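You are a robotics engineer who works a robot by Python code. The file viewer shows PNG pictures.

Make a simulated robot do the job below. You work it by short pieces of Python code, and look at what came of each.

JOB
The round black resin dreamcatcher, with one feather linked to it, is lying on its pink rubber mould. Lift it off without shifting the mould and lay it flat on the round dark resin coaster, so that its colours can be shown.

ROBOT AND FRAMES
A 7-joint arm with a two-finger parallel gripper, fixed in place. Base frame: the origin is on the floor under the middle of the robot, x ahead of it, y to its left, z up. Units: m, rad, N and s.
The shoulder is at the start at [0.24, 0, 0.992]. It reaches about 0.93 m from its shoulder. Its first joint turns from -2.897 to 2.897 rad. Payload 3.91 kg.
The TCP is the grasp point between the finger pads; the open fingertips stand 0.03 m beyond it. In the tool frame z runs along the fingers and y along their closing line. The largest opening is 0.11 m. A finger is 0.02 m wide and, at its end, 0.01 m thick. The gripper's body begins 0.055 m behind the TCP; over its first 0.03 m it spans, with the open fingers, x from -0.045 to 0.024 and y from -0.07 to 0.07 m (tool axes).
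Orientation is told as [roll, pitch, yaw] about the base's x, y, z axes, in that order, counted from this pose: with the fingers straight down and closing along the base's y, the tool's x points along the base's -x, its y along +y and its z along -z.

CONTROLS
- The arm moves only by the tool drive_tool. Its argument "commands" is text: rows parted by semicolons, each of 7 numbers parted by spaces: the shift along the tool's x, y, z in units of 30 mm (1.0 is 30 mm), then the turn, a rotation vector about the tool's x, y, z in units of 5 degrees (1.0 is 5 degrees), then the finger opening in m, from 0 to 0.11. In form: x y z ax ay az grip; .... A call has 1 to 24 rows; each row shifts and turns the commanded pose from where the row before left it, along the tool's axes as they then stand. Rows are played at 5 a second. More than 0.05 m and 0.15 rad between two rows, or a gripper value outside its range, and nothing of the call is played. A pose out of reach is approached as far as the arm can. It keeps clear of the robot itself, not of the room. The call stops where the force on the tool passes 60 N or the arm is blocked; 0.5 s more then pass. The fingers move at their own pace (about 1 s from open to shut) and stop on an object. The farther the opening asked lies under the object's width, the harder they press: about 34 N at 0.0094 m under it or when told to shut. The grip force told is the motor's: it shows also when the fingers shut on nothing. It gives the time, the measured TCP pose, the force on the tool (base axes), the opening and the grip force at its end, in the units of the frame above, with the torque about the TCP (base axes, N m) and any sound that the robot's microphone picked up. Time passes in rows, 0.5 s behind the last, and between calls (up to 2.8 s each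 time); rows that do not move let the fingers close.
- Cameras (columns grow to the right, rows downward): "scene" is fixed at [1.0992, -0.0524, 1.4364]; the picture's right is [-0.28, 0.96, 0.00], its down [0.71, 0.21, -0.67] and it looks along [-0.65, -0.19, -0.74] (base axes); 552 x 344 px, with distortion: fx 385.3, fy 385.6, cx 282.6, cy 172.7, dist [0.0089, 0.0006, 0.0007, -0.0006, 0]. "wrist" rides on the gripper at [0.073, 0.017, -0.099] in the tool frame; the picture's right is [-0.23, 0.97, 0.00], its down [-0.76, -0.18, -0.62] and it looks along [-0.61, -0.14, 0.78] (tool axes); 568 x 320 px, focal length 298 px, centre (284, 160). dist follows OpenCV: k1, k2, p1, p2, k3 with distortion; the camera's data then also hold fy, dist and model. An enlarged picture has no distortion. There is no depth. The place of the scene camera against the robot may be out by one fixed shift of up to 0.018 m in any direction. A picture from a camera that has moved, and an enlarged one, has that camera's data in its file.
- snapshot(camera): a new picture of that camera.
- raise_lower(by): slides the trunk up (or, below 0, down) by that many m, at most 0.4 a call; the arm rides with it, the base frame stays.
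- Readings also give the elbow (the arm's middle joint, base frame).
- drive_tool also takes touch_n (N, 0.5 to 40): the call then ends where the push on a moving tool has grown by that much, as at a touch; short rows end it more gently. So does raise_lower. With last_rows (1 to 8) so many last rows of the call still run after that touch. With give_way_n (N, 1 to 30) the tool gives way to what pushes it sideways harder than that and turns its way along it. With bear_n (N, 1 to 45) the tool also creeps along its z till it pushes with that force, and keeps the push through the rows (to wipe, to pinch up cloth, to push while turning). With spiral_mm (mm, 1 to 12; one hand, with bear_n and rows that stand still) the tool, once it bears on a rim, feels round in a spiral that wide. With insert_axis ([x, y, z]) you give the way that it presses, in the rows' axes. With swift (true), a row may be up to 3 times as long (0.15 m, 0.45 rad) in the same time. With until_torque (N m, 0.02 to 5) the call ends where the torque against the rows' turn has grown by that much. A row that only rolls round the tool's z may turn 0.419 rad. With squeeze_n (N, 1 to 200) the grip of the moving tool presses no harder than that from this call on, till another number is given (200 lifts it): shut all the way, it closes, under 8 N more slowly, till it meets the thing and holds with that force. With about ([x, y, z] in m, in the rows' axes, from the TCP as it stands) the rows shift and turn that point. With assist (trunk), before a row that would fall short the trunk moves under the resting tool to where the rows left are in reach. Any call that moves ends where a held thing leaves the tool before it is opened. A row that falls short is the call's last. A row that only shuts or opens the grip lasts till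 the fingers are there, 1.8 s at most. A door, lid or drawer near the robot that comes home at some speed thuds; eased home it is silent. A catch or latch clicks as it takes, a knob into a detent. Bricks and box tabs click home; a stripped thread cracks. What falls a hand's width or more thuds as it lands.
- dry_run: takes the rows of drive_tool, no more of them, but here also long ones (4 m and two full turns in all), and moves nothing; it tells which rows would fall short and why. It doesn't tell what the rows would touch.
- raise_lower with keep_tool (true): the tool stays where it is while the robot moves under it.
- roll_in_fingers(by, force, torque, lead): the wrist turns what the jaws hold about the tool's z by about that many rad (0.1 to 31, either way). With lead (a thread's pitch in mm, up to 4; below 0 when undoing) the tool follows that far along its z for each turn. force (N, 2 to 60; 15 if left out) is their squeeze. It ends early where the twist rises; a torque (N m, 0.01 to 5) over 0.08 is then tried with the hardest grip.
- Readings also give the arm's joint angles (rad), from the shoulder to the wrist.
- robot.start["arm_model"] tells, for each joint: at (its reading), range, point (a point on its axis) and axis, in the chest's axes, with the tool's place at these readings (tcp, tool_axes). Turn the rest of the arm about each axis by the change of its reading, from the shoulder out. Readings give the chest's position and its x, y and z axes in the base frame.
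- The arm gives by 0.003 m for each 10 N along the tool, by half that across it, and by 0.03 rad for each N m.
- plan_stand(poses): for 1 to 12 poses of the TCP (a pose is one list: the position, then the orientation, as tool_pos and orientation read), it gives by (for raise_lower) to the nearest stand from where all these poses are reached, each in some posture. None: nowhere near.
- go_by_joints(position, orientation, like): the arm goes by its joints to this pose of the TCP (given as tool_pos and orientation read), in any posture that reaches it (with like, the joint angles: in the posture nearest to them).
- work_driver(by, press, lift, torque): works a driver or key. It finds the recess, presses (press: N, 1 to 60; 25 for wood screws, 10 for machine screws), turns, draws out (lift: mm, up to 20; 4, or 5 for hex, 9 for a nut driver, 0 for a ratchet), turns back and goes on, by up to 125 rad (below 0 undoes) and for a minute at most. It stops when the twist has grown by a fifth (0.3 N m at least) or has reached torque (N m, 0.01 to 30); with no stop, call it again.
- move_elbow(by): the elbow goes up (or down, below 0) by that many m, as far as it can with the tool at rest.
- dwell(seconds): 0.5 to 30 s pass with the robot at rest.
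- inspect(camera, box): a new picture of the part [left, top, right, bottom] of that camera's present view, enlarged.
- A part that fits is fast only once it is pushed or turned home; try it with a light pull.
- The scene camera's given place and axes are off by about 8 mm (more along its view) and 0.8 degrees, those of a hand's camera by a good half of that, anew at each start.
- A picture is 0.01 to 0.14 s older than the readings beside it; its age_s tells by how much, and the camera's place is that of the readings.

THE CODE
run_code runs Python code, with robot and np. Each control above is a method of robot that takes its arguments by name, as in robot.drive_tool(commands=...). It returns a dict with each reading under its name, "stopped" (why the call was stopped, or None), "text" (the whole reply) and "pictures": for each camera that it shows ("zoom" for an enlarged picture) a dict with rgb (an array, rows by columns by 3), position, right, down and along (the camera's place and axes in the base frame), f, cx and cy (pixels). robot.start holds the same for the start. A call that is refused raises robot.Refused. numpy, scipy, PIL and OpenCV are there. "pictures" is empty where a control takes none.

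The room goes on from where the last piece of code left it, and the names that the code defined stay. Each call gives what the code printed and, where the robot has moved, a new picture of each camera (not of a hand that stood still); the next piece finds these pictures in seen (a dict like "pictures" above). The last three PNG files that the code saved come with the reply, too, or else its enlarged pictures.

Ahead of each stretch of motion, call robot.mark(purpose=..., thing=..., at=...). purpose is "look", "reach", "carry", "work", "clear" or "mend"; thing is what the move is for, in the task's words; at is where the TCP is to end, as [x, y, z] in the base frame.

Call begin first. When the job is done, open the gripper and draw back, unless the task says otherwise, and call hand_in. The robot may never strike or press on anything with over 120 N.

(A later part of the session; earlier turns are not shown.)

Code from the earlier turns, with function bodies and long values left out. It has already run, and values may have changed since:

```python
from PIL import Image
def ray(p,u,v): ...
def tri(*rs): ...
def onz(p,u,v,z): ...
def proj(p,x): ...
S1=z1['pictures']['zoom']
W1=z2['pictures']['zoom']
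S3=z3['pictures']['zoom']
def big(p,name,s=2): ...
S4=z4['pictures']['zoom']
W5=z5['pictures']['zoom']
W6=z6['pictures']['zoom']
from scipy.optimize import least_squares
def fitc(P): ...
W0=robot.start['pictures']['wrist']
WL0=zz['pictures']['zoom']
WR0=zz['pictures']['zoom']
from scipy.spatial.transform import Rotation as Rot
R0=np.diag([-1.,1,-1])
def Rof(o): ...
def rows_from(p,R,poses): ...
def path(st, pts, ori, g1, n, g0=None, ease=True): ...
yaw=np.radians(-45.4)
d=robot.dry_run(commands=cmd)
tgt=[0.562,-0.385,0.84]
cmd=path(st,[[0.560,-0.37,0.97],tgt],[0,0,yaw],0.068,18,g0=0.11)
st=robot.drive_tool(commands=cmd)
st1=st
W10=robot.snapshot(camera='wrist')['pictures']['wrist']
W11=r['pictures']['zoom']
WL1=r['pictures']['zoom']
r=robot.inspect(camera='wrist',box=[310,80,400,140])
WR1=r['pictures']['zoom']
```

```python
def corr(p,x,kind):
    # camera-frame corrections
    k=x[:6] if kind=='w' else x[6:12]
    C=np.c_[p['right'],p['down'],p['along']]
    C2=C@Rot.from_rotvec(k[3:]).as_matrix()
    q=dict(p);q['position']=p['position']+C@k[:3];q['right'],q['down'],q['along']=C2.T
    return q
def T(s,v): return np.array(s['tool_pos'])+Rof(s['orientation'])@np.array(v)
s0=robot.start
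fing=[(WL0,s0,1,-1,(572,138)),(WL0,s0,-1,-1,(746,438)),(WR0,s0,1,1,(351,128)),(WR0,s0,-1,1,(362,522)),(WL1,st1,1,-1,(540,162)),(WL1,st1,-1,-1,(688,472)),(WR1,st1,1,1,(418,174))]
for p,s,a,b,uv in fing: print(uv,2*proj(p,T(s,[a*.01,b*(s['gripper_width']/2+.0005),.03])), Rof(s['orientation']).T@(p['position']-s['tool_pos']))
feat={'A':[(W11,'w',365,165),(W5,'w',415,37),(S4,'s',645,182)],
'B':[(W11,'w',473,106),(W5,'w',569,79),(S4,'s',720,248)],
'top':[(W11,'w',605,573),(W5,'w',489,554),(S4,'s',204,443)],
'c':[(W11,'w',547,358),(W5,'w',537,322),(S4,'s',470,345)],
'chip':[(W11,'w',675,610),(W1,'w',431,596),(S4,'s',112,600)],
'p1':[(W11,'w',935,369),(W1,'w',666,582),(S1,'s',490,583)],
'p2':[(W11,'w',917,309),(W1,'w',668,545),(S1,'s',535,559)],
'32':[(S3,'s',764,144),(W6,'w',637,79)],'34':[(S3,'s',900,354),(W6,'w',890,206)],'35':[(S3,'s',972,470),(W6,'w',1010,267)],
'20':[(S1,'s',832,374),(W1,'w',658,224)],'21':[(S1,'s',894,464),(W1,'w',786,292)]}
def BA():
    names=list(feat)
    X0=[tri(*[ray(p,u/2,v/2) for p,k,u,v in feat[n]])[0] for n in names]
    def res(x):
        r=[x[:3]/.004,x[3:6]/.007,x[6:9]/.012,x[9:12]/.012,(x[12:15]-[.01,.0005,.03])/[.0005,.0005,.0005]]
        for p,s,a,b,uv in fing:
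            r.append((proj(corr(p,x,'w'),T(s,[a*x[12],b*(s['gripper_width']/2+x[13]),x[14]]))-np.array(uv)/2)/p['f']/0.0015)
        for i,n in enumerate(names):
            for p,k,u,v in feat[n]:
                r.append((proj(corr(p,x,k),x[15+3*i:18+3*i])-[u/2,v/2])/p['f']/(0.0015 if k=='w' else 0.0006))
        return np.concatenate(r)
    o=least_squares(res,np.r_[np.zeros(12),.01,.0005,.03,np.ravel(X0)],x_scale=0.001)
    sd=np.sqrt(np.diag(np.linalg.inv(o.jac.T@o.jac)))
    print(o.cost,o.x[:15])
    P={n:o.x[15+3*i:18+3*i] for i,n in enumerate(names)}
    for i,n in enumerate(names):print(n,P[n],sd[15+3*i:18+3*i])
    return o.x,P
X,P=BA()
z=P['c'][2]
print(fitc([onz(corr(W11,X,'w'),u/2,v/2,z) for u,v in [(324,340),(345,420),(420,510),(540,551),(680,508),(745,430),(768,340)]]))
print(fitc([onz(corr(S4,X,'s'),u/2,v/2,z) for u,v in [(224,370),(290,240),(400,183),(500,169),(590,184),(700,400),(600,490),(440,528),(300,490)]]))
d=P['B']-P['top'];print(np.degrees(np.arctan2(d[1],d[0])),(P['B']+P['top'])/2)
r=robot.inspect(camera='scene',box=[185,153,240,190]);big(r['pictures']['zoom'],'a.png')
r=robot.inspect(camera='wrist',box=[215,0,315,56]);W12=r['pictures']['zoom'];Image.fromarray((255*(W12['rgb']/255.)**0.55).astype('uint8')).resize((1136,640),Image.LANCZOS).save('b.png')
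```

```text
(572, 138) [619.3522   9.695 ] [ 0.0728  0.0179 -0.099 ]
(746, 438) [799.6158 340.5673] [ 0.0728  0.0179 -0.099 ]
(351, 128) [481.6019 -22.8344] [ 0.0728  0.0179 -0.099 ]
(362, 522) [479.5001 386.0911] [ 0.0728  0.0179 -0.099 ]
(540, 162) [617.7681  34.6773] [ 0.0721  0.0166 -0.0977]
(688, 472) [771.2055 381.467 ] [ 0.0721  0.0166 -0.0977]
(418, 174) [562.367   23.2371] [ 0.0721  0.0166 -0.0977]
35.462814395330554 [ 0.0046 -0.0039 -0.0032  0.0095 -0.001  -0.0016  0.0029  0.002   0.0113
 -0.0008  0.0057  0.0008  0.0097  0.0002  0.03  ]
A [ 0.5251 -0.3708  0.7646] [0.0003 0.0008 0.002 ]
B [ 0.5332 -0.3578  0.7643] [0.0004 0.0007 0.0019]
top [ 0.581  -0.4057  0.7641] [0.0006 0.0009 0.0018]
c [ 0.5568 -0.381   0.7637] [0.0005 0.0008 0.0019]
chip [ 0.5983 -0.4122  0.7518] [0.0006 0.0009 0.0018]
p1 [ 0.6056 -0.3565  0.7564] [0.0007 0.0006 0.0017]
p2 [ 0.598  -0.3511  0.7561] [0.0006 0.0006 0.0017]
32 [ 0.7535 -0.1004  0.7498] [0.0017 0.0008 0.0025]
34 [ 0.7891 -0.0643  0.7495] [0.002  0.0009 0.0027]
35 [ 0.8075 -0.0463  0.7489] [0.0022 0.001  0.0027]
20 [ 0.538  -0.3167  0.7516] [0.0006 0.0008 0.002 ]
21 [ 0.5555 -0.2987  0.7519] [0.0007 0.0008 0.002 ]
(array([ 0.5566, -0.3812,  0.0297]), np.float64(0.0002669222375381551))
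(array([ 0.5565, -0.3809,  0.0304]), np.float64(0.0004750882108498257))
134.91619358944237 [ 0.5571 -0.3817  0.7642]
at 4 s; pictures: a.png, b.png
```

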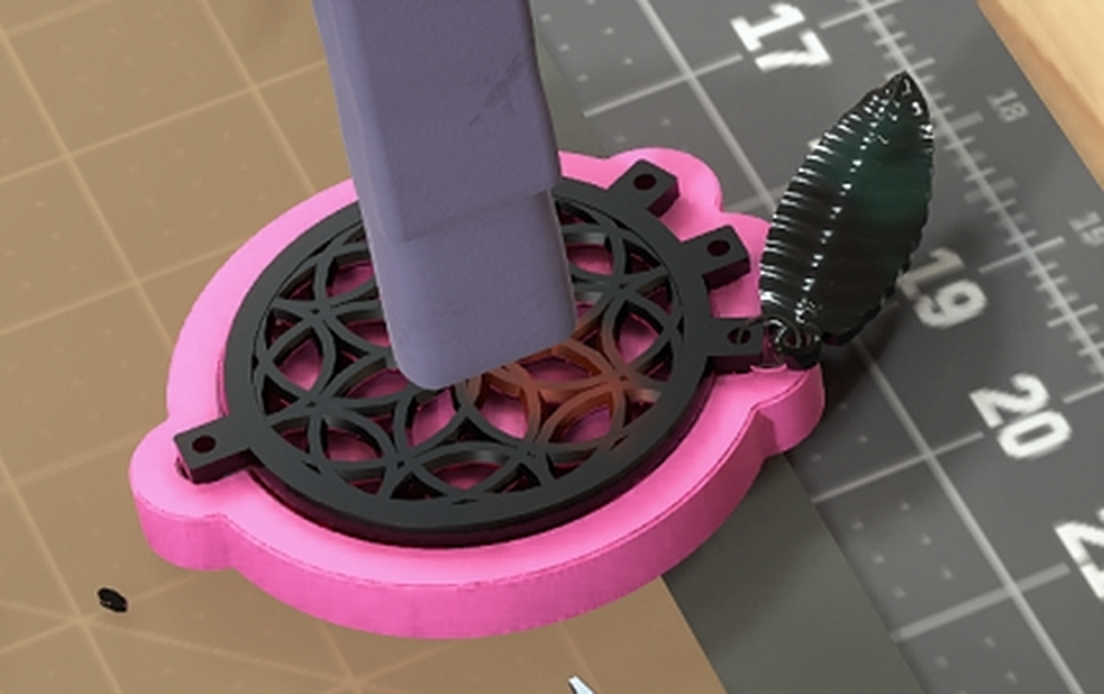

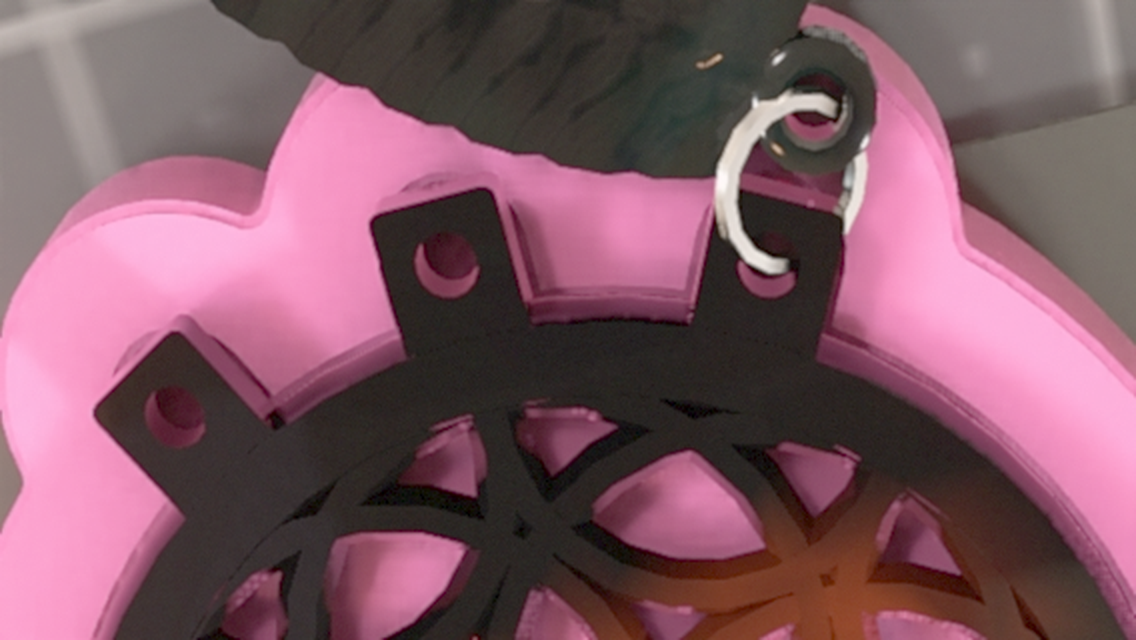

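```python
def Cm(p): 
    return Rot.from_matrix(np.c_[p['right'],p['down'],p['along']]).as_matrix()
Rtc=Rof(s0['orientation']).T@Cm(W0);ptc=np.array([0.0727,0.0172,-0.0987])
print(Rot.from_matrix(Rtc.T@Rof(st1['orientation']).T@Cm(W10)).as_rotvec())
def sfrom(p,w):
    R=Cm(p)@Rtc.T
    return {'tool_pos':p['position']-R@ptc,'orientation':Rot.from_matrix(R@R0).as_euler('xyz'),'gripper_width':w}
c0=sfrom(W0,0.1099);c1=sfrom(W10,0.069);print(c0,c1)
fing=[(p,c0 if s is s0 else c1,a,b,uv) for p,s,a,b,uv in fing]
X,P=BA()
z=P['c'][2]
print(fitc([onz(corr(W11,X,'w'),u/2,v/2,z) for u,v in [(324,340),(345,420),(420,510),(540,551),(680,508),(745,430),(768,340)]]))
Sc=corr(S4,X,'s')
for a in(1,-1): print(2*proj(Sc,T(c1,[a*.01,.0345+.004,.03])),2*proj(Sc,T(c1,[a*.01,.0345+.01,.03])))
# thickness of tab and mould
a=onz(Sc,190/2,462/2,z);print([ (h,2*proj(Sc,a-[0,0,h])) for h in (.003,.004,.005)])
a=onz(Sc,430/2,587/2,z-.0035);print([ (h,2*proj(Sc,a-[0,0,h])) for h in (.008,.009,.01)])
```

```text
[ 0.0019 -0.0007  0.0028]
{'tool_pos': array([ 0.5483, -0.0908,  1.0296]), 'orientation': array([ 0.   ,  0.   , -0.001]), 'gripper_width': 0.1099} {'tool_pos': array([ 0.5634, -0.3847,  0.8396]), 'orientation': array([-0.0004,  0.0025, -0.7956]), 'gripper_width': 0.069}
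11.544267805243365 [ 0.0044 -0.004  -0.0048  0.0085  0.0021 -0.0011  0.0037  0.0017  0.0092
 -0.001   0.0057 -0.0001  0.0098  0.0006  0.03  ]
A [ 0.5249 -0.3702  0.7646] [0.0003 0.0008 0.002 ]
B [ 0.5331 -0.3572  0.7644] [0.0004 0.0007 0.0019]
top [ 0.5811 -0.4052  0.7643] [0.0006 0.0009 0.0018]
c [ 0.5568 -0.3804  0.7638] [0.0005 0.0008 0.0019]
chip [ 0.5985 -0.4117  0.7521] [0.0007 0.0009 0.0018]
p1 [ 0.6058 -0.3557  0.7568] [0.0007 0.0006 0.0017]
p2 [ 0.5982 -0.3503  0.7565] [0.0007 0.0006 0.0017]
32 [ 0.7538 -0.0991  0.7503] [0.0018 0.0008 0.0026]
34 [ 0.7895 -0.063   0.7501] [0.002  0.0009 0.0027]
35 [ 0.8079 -0.0448  0.7495] [0.0022 0.001  0.0027]
20 [ 0.5379 -0.316   0.7518] [0.0006 0.0008 0.002 ]
21 [ 0.5554 -0.298   0.7521] [0.0007 0.0008 0.002 ]
(array([ 0.5567, -0.3807,  0.0299]), np.float64(0.0002599801851819669))
[561.0658 298.0423] [580.2455 331.4393]
[399.1896 358.462 ] [417.8307 392.3736]
[(0.003, array([194.3941, 478.0549])), (0.004, array([195.7499, 483.4247])), (0.005, array([197.1035, 488.7855]))]
[(0.008, array([439.6361, 629.3864])), (0.009, array([440.7943, 634.6602])), (0.01, array([441.9505, 639.9252]))]
at 4 s; pictures: none, as the robot has not moved
```

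```python
tgt=[0.5568,-0.3806,0.802]
robot.mark(purpose='reach',thing='dreamcatcher',at=[0.5568,-0.3806,0.791])
cur={'tool_pos':(np.array(c1['tool_pos'])*2+np.array(st1['tool_pos']))/3,'orientation':(np.array(c1['orientation'])+st1['orientation'])/2}
cmd=path(cur,[[0.5568,-0.3806,0.82],tgt],[0,0,yaw],0.065,6)
st=robot.drive_tool(commands=cmd);print(st['text']);st2=st
r=robot.inspect(camera='wrist',box=[170,50,390,174]);W20=r['pictures']['zoom'];big(W20,'a.png')
c2=sfrom(W20,st['gripper_width']);print(c2)
r=robot.inspect(camera='scene',box=[185,153,240,190]);S20=r['pictures']['zoom'];big(S20,'b.png')
for n in ('A','B','top','c'):print(n,2*proj(corr(W20,X,'w'),P[n]))
for a in(1,-1):
  for b in (-1,1): print(a,b,2*proj(corr(W20,X,'w'),T(c2,[a*X[12],b*(c2['gripper_width']/2+X[13]),X[14]])))
```

```text
time: 5.5
tool_pos: [0.5568, -0.3785, 0.8037]
orientation: [0.0, 0.001, -0.793]
force: [-0.1, -0.3, 0.4]
moment: [-0.02, 0.01, -0.03]
gripper_width: 0.0651
grip_force: 0.0
joint angles: [-0.04, 1.655, 1.593, 1.829, 1.492, 1.527, 2.149]
elbow: [0.6026, -0.018, 1.0231]
joints allow a turn about the tool's z of: [0.873, -5.236]
trunk travel left (down, up): [-0.507, 0.175]
chest position: [0.1401, -0.0005, 0.9916]
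chest axes: [[1.0, 0.0, 0.0], [0.0, 1.0, 0.0], [0.0, 0.0, 1.0]]
{'tool_pos': array([ 0.5562, -0.3788,  0.8017]), 'orientation': array([-0.0004,  0.0023, -0.7952]), 'gripper_width': 0.0651}
A [297.0913 144.4206]
B [440.5145  70.8013]
top [609.4357 627.4442]
c [537.0641 375.2485]
1 -1 [186.131 382.642]
1 1 [860.7784 244.0399]
-1 -1 [256.818  538.4297]
-1 1 [883.76   419.7161]
at 6 s; pictures: scene, wrist, a.png, b.png
```

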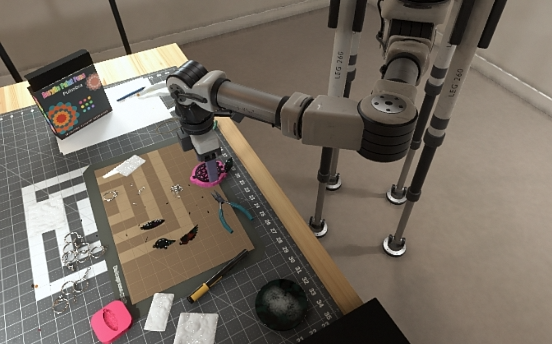

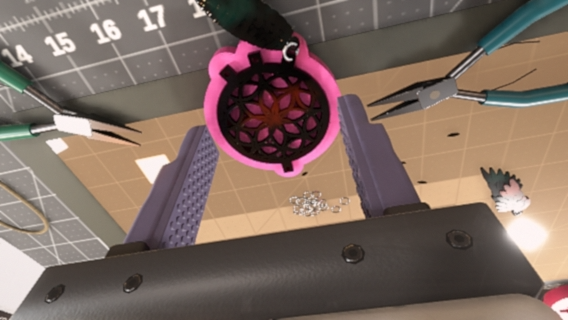

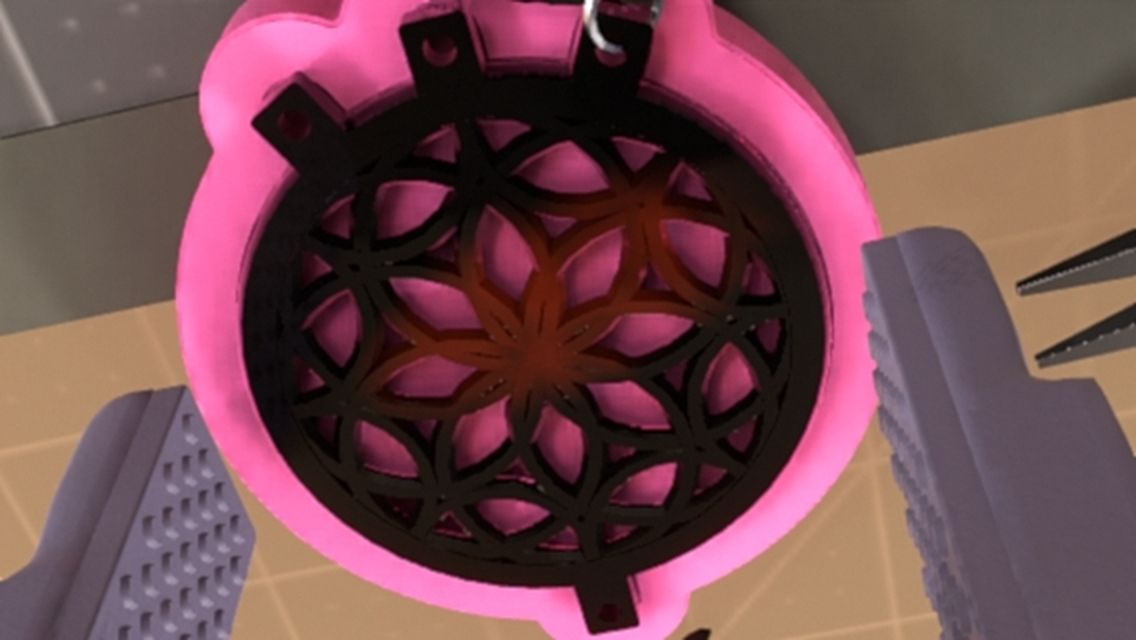

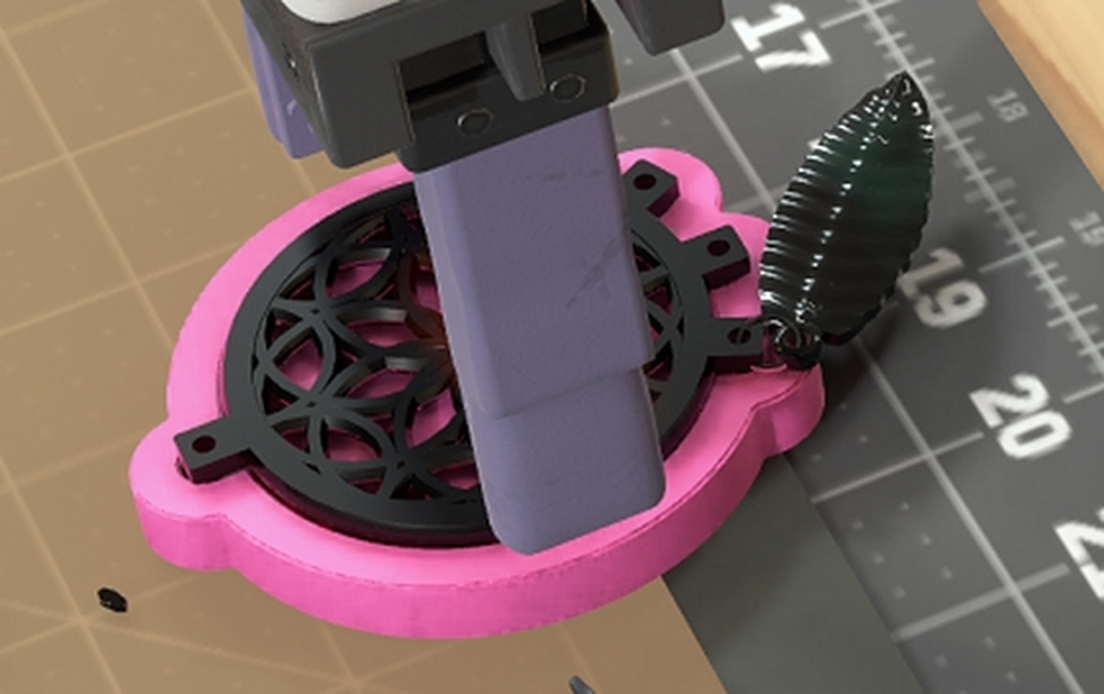

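```python
def locate(p,c,obs):
    q=corr(p,X,'w')
    o=least_squares(lambda t:np.concatenate([2*proj(q,P[n]+t)-uv for n,uv in obs.items()]),np.zeros(3),x_scale=.001)
    cen=np.r_[0.5568,-0.3806,0.7642]+o.x
    print('shift',o.x,'res',np.abs(o.fun).max());return Rof(c['orientation']).T@(cen-c['tool_pos'])
print(locate(W20,c2,{'A':(294,125),'B':(439,50),'top':(609,612),'c':(537,358)}))
print(locate(W11,c1,{'A':(365,165),'B':(473,106),'top':(605,573),'c':(547,358)}))
print(np.array([[float(x) for x in r.split()] for r in cmd.split(';')]).sum(0)[:3]*.03)
for z in (0.763,0.7642,0.7655):
    f=fitc([onz(corr(W20,X,'w'),u/2,v/2,z) for u,v in [(243,320),(262,425),(330,510),(430,570),(530,586),(700,540),(790,445),(825,330)]]);print(f,Rof(c2['orientation']).T@(np.r_[f[0][:2],z]-c2['tool_pos']))
```

```text
shift [-0.0009  0.0014 -0.0007] res 1.1505242945983696
[-0.0001 -0.0006  0.0382]
shift [ 0.     -0.0001 -0.0003] res 0.4127598419822789
[ 0.0073 -0.0019  0.0757]
[ 0.0074 -0.002   0.038 ]
(array([ 0.5556, -0.3796,  0.0299]), np.float64(0.00039631159982026973)) [-0.0003 -0.001   0.0387]
(array([ 0.5553, -0.379 ,  0.0296]), np.float64(0.0003928860408306707)) [ 0.0004 -0.0008  0.0375]
(array([ 0.555 , -0.3783,  0.0294]), np.float64(0.00038917501859047146)) [ 0.0012 -0.0005  0.0362]
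at 6 s; pictures: none, as the robot has not moved
```

```python
def rel(lst,g):
    return '; '.join(' '.join('%.4f'%v for v in [*(np.array(d)/30.),0,0,0,g]) for d in lst)
cmd=rel([(0,-0.4,2.5),(0,-0.3,3),(0,0,2.5),(0,0,1.5),(0,0,1)]+[(0,0,0.4)]*9,0.065)
st=robot.drive_tool(commands=cmd,touch_n=1.5);print(st['text'],st['stopped']);st3=st
r=robot.inspect(camera='wrist',box=[170,60,390,184]);W30=r['pictures']['zoom'];big(W30,'a.png')
c3=sfrom(W30,st['gripper_width']);print(c3)
r=robot.inspect(camera='scene',box=[185,153,240,190]);S30=r['pictures']['zoom'];big(S30,'b.png')
```

```text
time: 7.2
tool_pos: [0.5555, -0.3812, 0.7931]
orientation: [0.0, 0.001, -0.793]
force: [0.2, 0.5, 0.8]
moment: [-0.03, 0.01, 0.03]
gripper_width: 0.0651
grip_force: 0.1
joint angles: [-0.035, 1.644, 1.609, 1.829, 1.508, 1.515, 2.143]
elbow: [0.6037, -0.0241, 1.0185]
joints allow a turn about the tool's z of: [0.873, -5.236]
trunk travel left (down, up): [-0.507, 0.176]
chest position: [0.1401, -0.0005, 0.9916]
chest axes: [[1.0, 0.0, 0.0], [0.0, 1.0, 0.0], [0.0, 0.0, 1.0]]
stopped in row 6: the force on the tool changed by as much as was asked; the commanded pose now lies on the row's line, as far along as the tool got stopped in row 6: the force on the tool changed by as much as was asked; the commanded pose now lies on the row's line, as far along as the tool got
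{'tool_pos': array([ 0.5569, -0.3818,  0.7928]), 'orientation': array([-0.0017,  0.0023, -0.7946]), 'gripper_width': 0.0651}
at 7 s; pictures: scene, wrist, a.png, b.png
```

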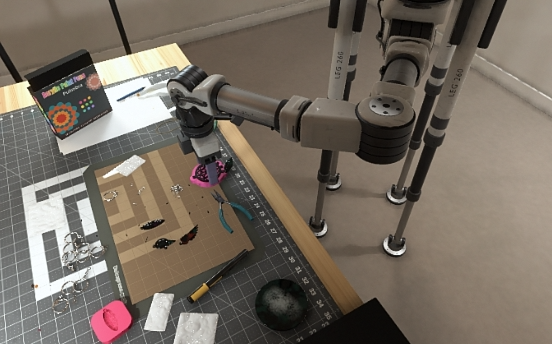

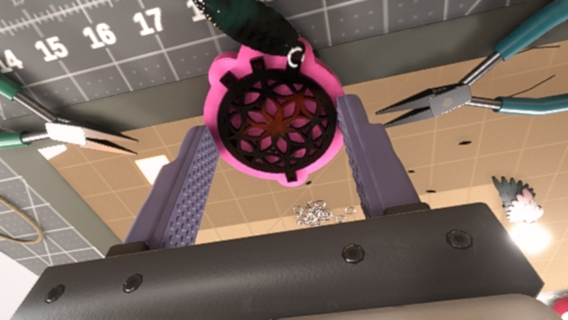

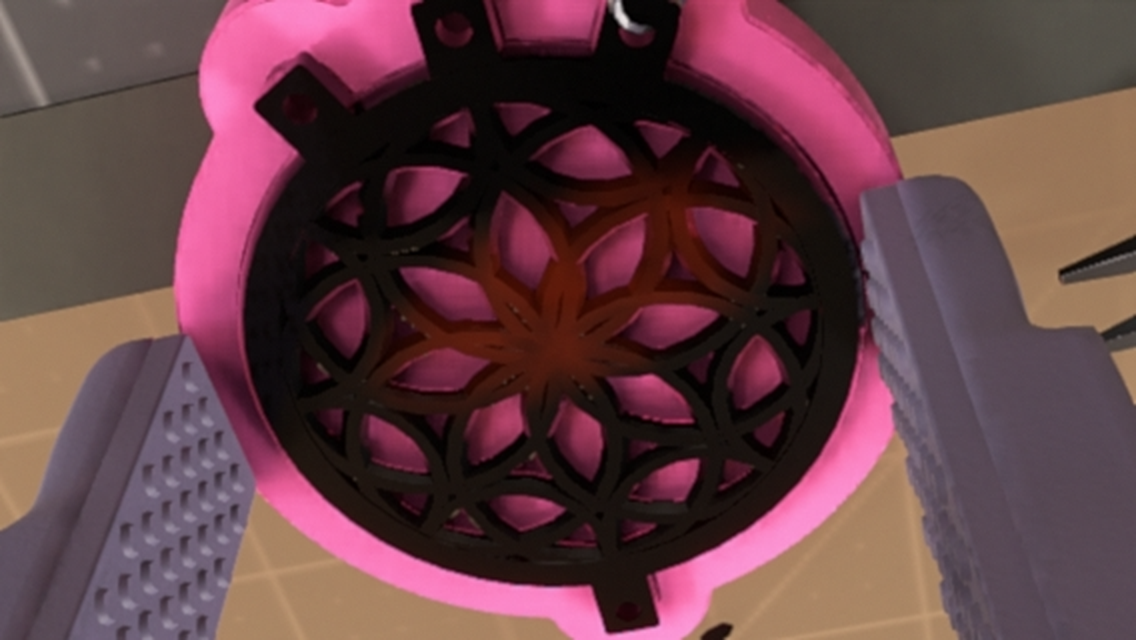

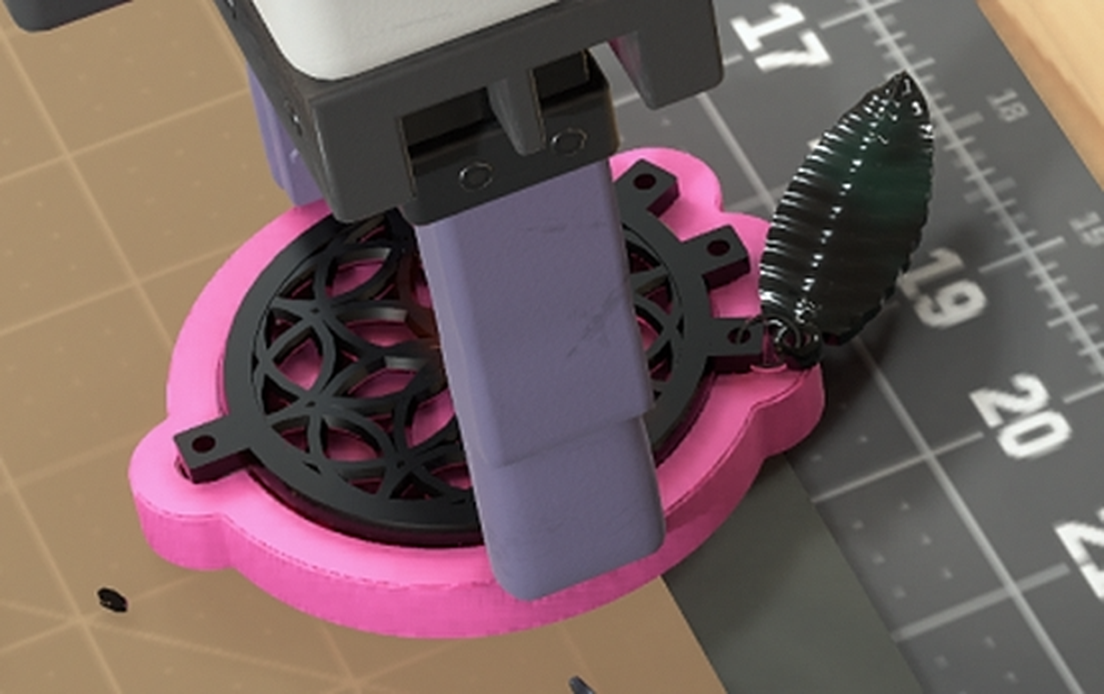

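```python
print(locate(W30,c3,{'A':(300,107),'B':(454,29),'top':(627,610),'c':(555,350)}))
r=robot.inspect(camera='wrist',box=[185,105,280,159]);big(r['pictures']['zoom'],'a.png');Wa=r['pictures']['zoom']
r=robot.inspect(camera='wrist',box=[295,85,390,139]);big(r['pictures']['zoom'],'b.png');Wb=r['pictures']['zoom']
```

```text
shift [ 0.001   0.     -0.0001] res 1.2487332303595622
[0.0001 0.0016 0.0287]
at 7 s; pictures: a.png, b.png
```

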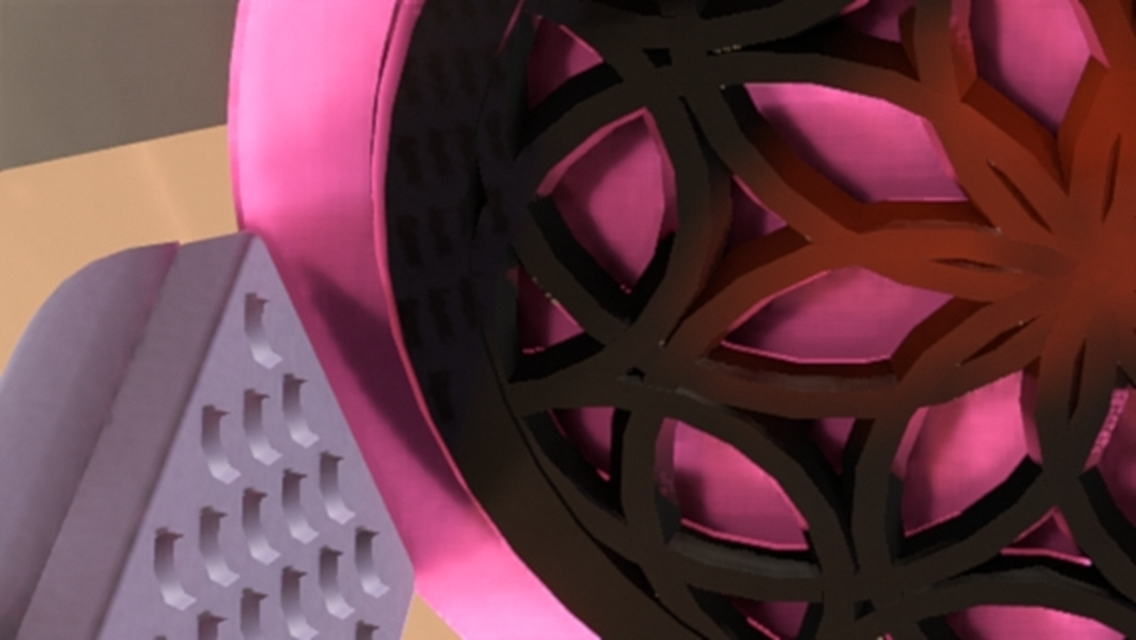

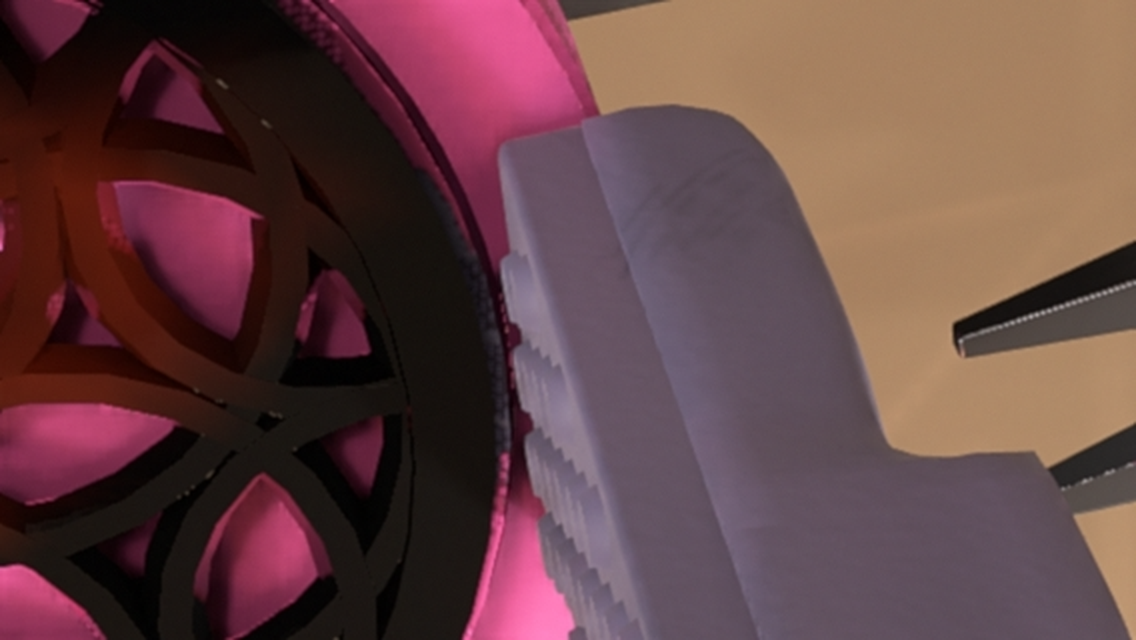

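```python
def R3(p,k,u,v): return ray(corr(p,X,k),u/2,v/2)
print(tri(R3(W12,'w',958,243),R3(W5,'w',810,226),R3(S4,'s',755,409)))
print(tri(R3(W11,'w',666,561),R3(W5,'w',587,592),R3(S4,'s',221,513)))
print('hole B',tri(R3(W12,'w',447,265),R3(W5,'w',569,79),R3(S4,'s',720,248)))
for z in (0.759,0.760,0.761,0.762,0.763):
    print(z,fitc([onz(corr(S4,X,'s'),u/2,v/2,z) for u,v in [(167,400),(220,260),(350,175),(500,148),(600,157),(740,450),(620,548),(430,587),(260,540)]]),
      fitc([onz(corr(W11,X,'w'),u/2,v/2,z) for u,v in [(274,310),(297,425),(370,520),(480,573),(720,528),(790,440),(818,340)]]))
print(robot.dwell(seconds=0.5)['text']) if False else None
r=robot.inspect(camera='scene',box=[200,172,228,190]);big(r['pictures']['zoom'],'a.png')
```

```text
(array([ 0.5544, -0.3439,  0.7611]), [0.00013584451864770083, 0.00018448093539286846, 0.00019779573560058146])
(array([ 0.5891, -0.3998,  0.7615]), [0.00030090174472354874, 0.00035354729480273334, 7.364051869129583e-05])
hole B (array([ 0.5331, -0.3569,  0.7646]), [0.00023890107023307952, 0.00020211542163010705, 0.00033436222416849946])
0.759 (array([ 0.5551, -0.3816,  0.0376]), np.float64(0.0006622813836245078)) (array([ 0.5571, -0.3818,  0.0377]), np.float64(0.0002923260766501262))
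0.76 (array([ 0.5559, -0.3811,  0.0375]), np.float64(0.000661292176727106)) (array([ 0.557 , -0.3814,  0.0375]), np.float64(0.0002907086151638927))
0.761 (array([ 0.5567, -0.3806,  0.0375]), np.float64(0.0006603029700250687)) (array([ 0.5568, -0.381 ,  0.0373]), np.float64(0.00028909115367436317))
0.762 (array([ 0.5575, -0.3801,  0.0374]), np.float64(0.0006593137631768914)) (array([ 0.5566, -0.3807,  0.037 ]), np.float64(0.0002874736921056817))
0.763 (array([ 0.5583, -0.3796,  0.0374]), np.float64(0.0006583245565028178)) (array([ 0.5564, -0.3803,  0.0368]), np.float64(0.0002858562305385337))
at 7 s; pictures: a.png
```

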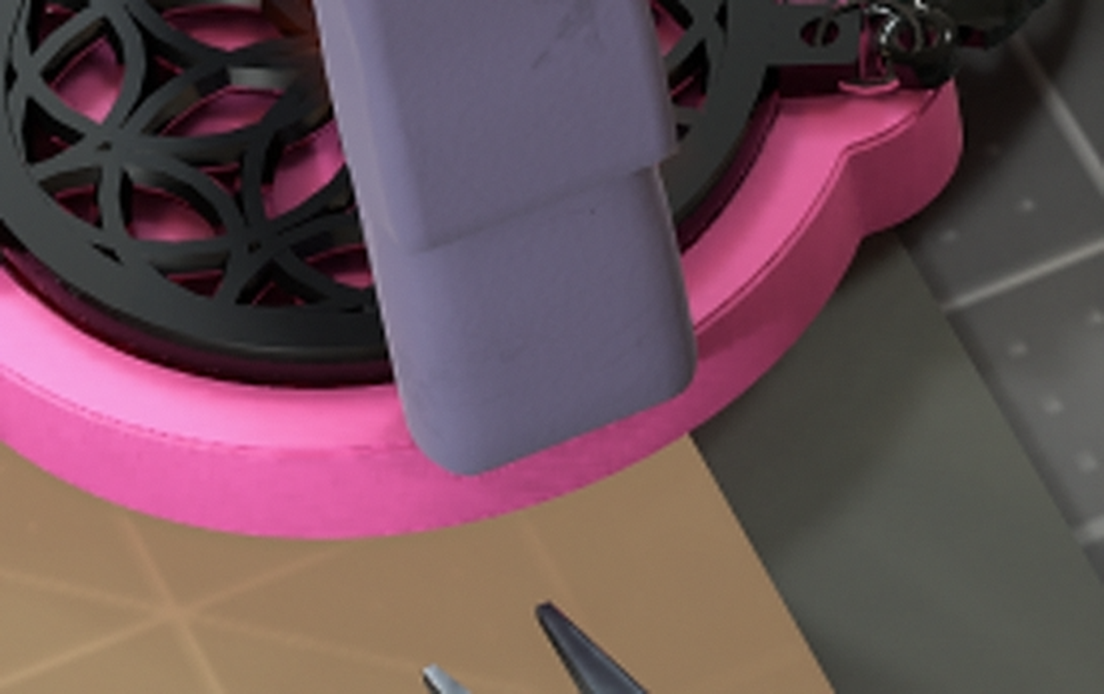

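```python
cmd=rel([(0,0,0.35)]*10,0.065)
st=robot.drive_tool(commands=cmd,touch_n=2.5);print(st['text']);st4=st
r=robot.inspect(camera='wrist',box=[170,60,390,184]);W40=r['pictures']['zoom'];big(W40,'a.png')
c4=sfrom(W40,st['gripper_width']);print(c4)
r=robot.inspect(camera='scene',box=[185,153,240,190]);S40=r['pictures']['zoom'];big(S40,'b.png')
```

```text
time: 8.3
tool_pos: [0.5554, -0.3808, 0.7931]
orientation: [0.0, 0.001, -0.793]
force: [0.0, 0.1, 0.0]
moment: [-0.02, -0.05, -0.01]
gripper_width: 0.0651
grip_force: 0.1
joint angles: [-0.037, 1.644, 1.609, 1.829, 1.508, 1.515, 2.143]
elbow: [0.599, -0.0239, 1.0195]
joints allow a turn about the tool's z of: [0.873, -5.236]
trunk travel left (down, up): [-0.507, 0.176]
chest position: [0.1401, -0.0005, 0.9916]
chest axes: [[1.0, 0.0, 0.0], [0.0, 1.0, 0.0], [0.0, 0.0, 1.0]]
stopped in row 3: the force on the tool changed by as much as was asked; the commanded pose now lies on the row's line, as far along as the tool got
{'tool_pos': array([ 0.5568, -0.3813,  0.7928]), 'orientation': array([-0.0016,  0.0021, -0.7951]), 'gripper_width': 0.0651}
at 8 s; pictures: scene, wrist, a.png, b.png
```

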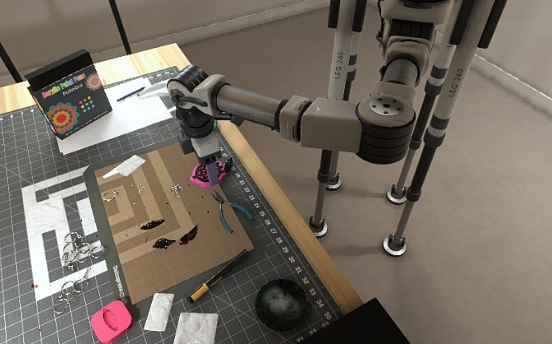

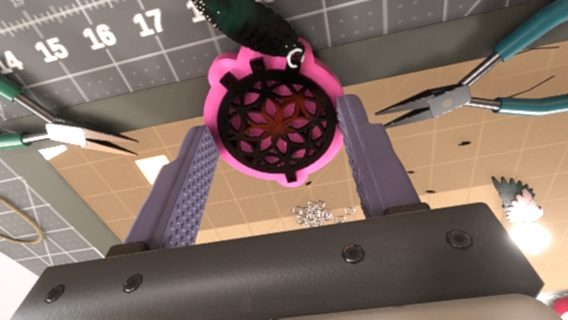

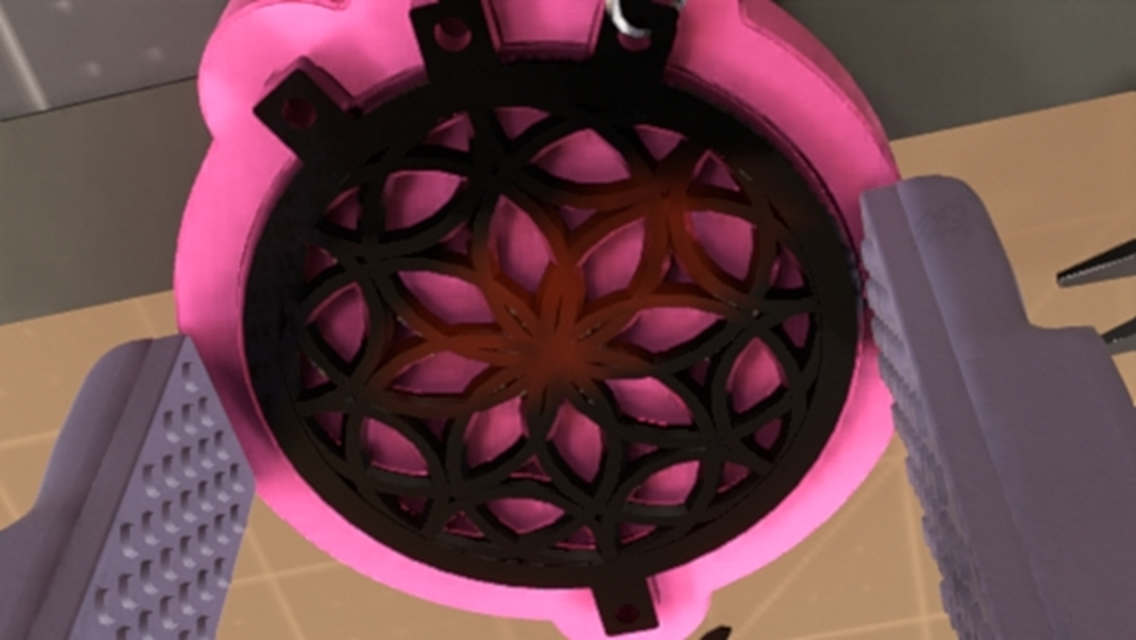

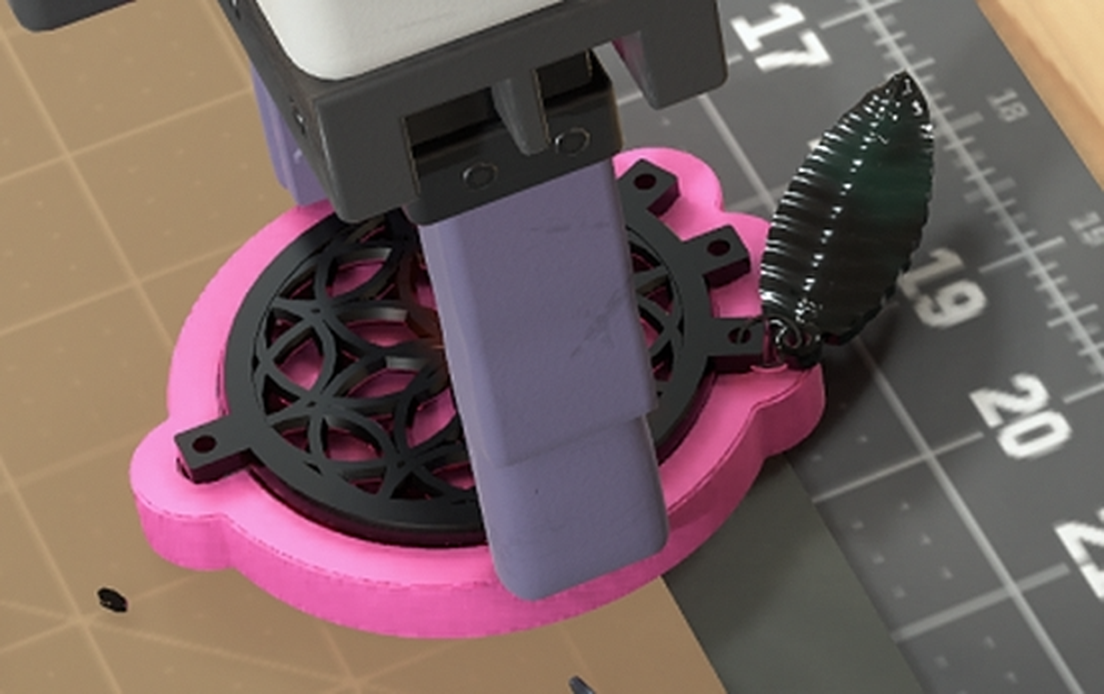

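```python
cmd=rel([(0,0,-0.5),(-0.2,0.6,0),(-0.2,0.6,0)],0.065)+'; '+rel([(0,0,0)]*3,0.0)
st=robot.drive_tool(commands=cmd,squeeze_n=7.5);print(st['text']);st5=st
r=robot.inspect(camera='wrist',box=[170,60,390,184]);W50=r['pictures']['zoom'];big(W50,'a.png')
c5=sfrom(W50,st['gripper_width']);print(c5)
r=robot.inspect(camera='scene',box=[185,153,240,190]);S50=r['pictures']['zoom'];big(S50,'b.png')
```

```text
time: 9.9
tool_pos: [0.5571, -0.38, 0.7939]
orientation: [-0.002, 0.001, -0.793]
force: [-0.6, -0.4, -0.5]
mean force: [0.13, 0.2, -0.01]
moment: [0.01, -0.01, 0.02]
gripper_width: 0.06
grip_force: 4.3
joint angles: [-0.04, 1.644, 1.609, 1.831, 1.506, 1.515, 2.145]
elbow: [0.5983, -0.0199, 1.0184]
joints allow a turn about the tool's z of: [0.873, -5.236]
trunk travel left (down, up): [-0.507, 0.176]
chest position: [0.1401, -0.0005, 0.9916]
chest axes: [[1.0, 0.0, 0.0], [0.0, 1.0, 0.0], [0.0, 0.0, 1.0]]
{'tool_pos': array([ 0.5563, -0.3782,  0.7939]), 'orientation': array([-0.0005,  0.0012, -0.7942]), 'gripper_width': 0.06}
at 10 s; pictures: scene, wrist, a.png, b.png
```

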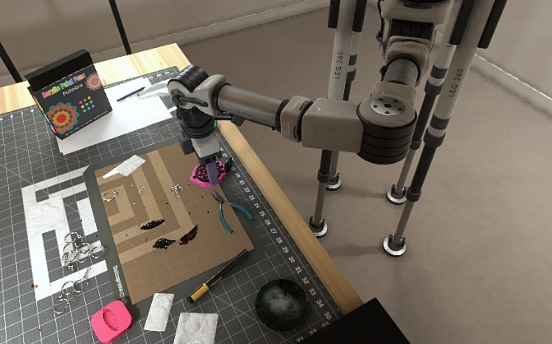

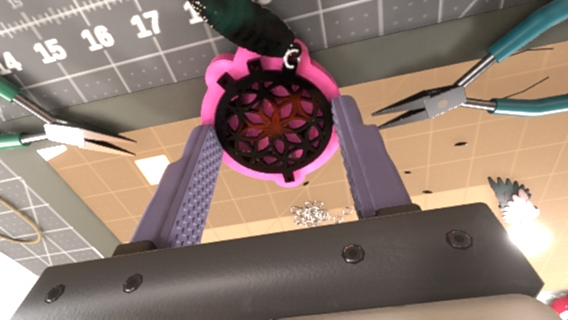

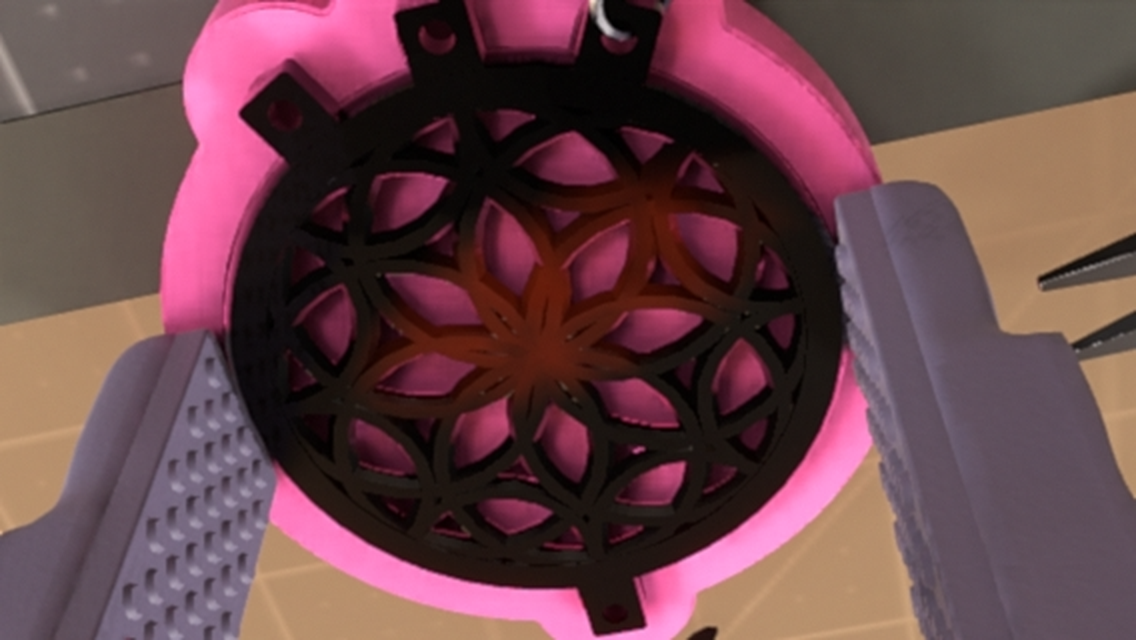

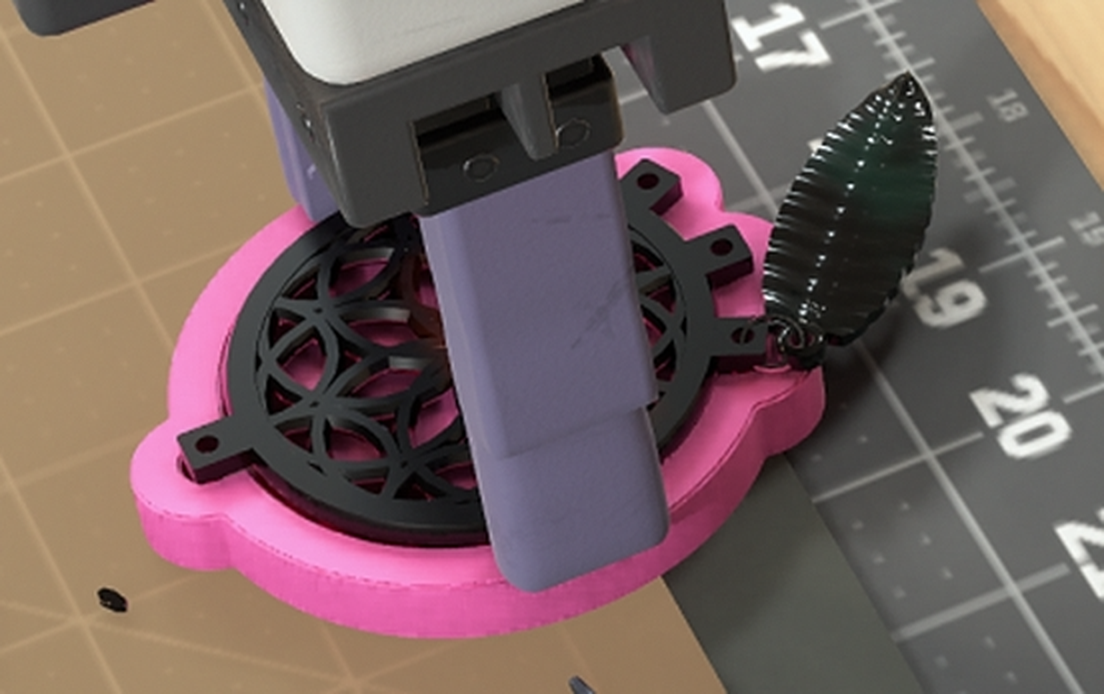

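```python
p=np.array(st['tool_pos'])
robot.mark(purpose='carry',thing='dreamcatcher',at=[p[0],p[1],p[2]+0.075])
steps=[0,0,0.5,1,1.5,2,3,4,5,6,7,8,8,8,7,6,4,3,1]
cmd=rel([(0,0,-s) for s in steps],0.0);print(sum(steps))
st=robot.drive_tool(commands=cmd,squeeze_n=12);print(st['text']);st6=st
r=robot.inspect(camera='wrist',box=[120,10,430,184]);W60=r['pictures']['zoom'];big(W60,'a.png')
c6=sfrom(W60,st['gripper_width']);print(c6)
r=robot.inspect(camera='scene',box=[185,153,240,190]);S60=r['pictures']['zoom'];big(S60,'b.png')
r=robot.inspect(camera='scene',box=[160,120,265,190]);S61=r['pictures']['zoom'];big(S61,'c.png')
```

```text
75.0
time: 13.9
tool_pos: [0.5569, -0.3795, 0.8673]
orientation: [-0.002, 0.003, -0.793]
force: [0.3, 0.3, -0.2]
moment: [0.01, -0.01, 0.0]
gripper_width: 0.06
grip_force: 10.1
joint angles: [-0.042, 1.737, 1.494, 1.806, 1.389, 1.607, 2.159]
elbow: [0.5945, -0.0195, 1.056]
joints allow a turn about the tool's z of: [0.873, -5.236]
trunk travel left (down, up): [-0.507, 0.176]
chest position: [0.1401, -0.0005, 0.9916]
chest axes: [[1.0, 0.0, 0.0], [0.0, 1.0, 0.0], [0.0, 0.0, 1.0]]
{'tool_pos': array([ 0.5568, -0.3797,  0.8674]), 'orientation': array([-0.0022,  0.0043, -0.7947]), 'gripper_width': 0.06}
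at 14 s; pictures: scene, wrist, a.png, b.png, c.png
```

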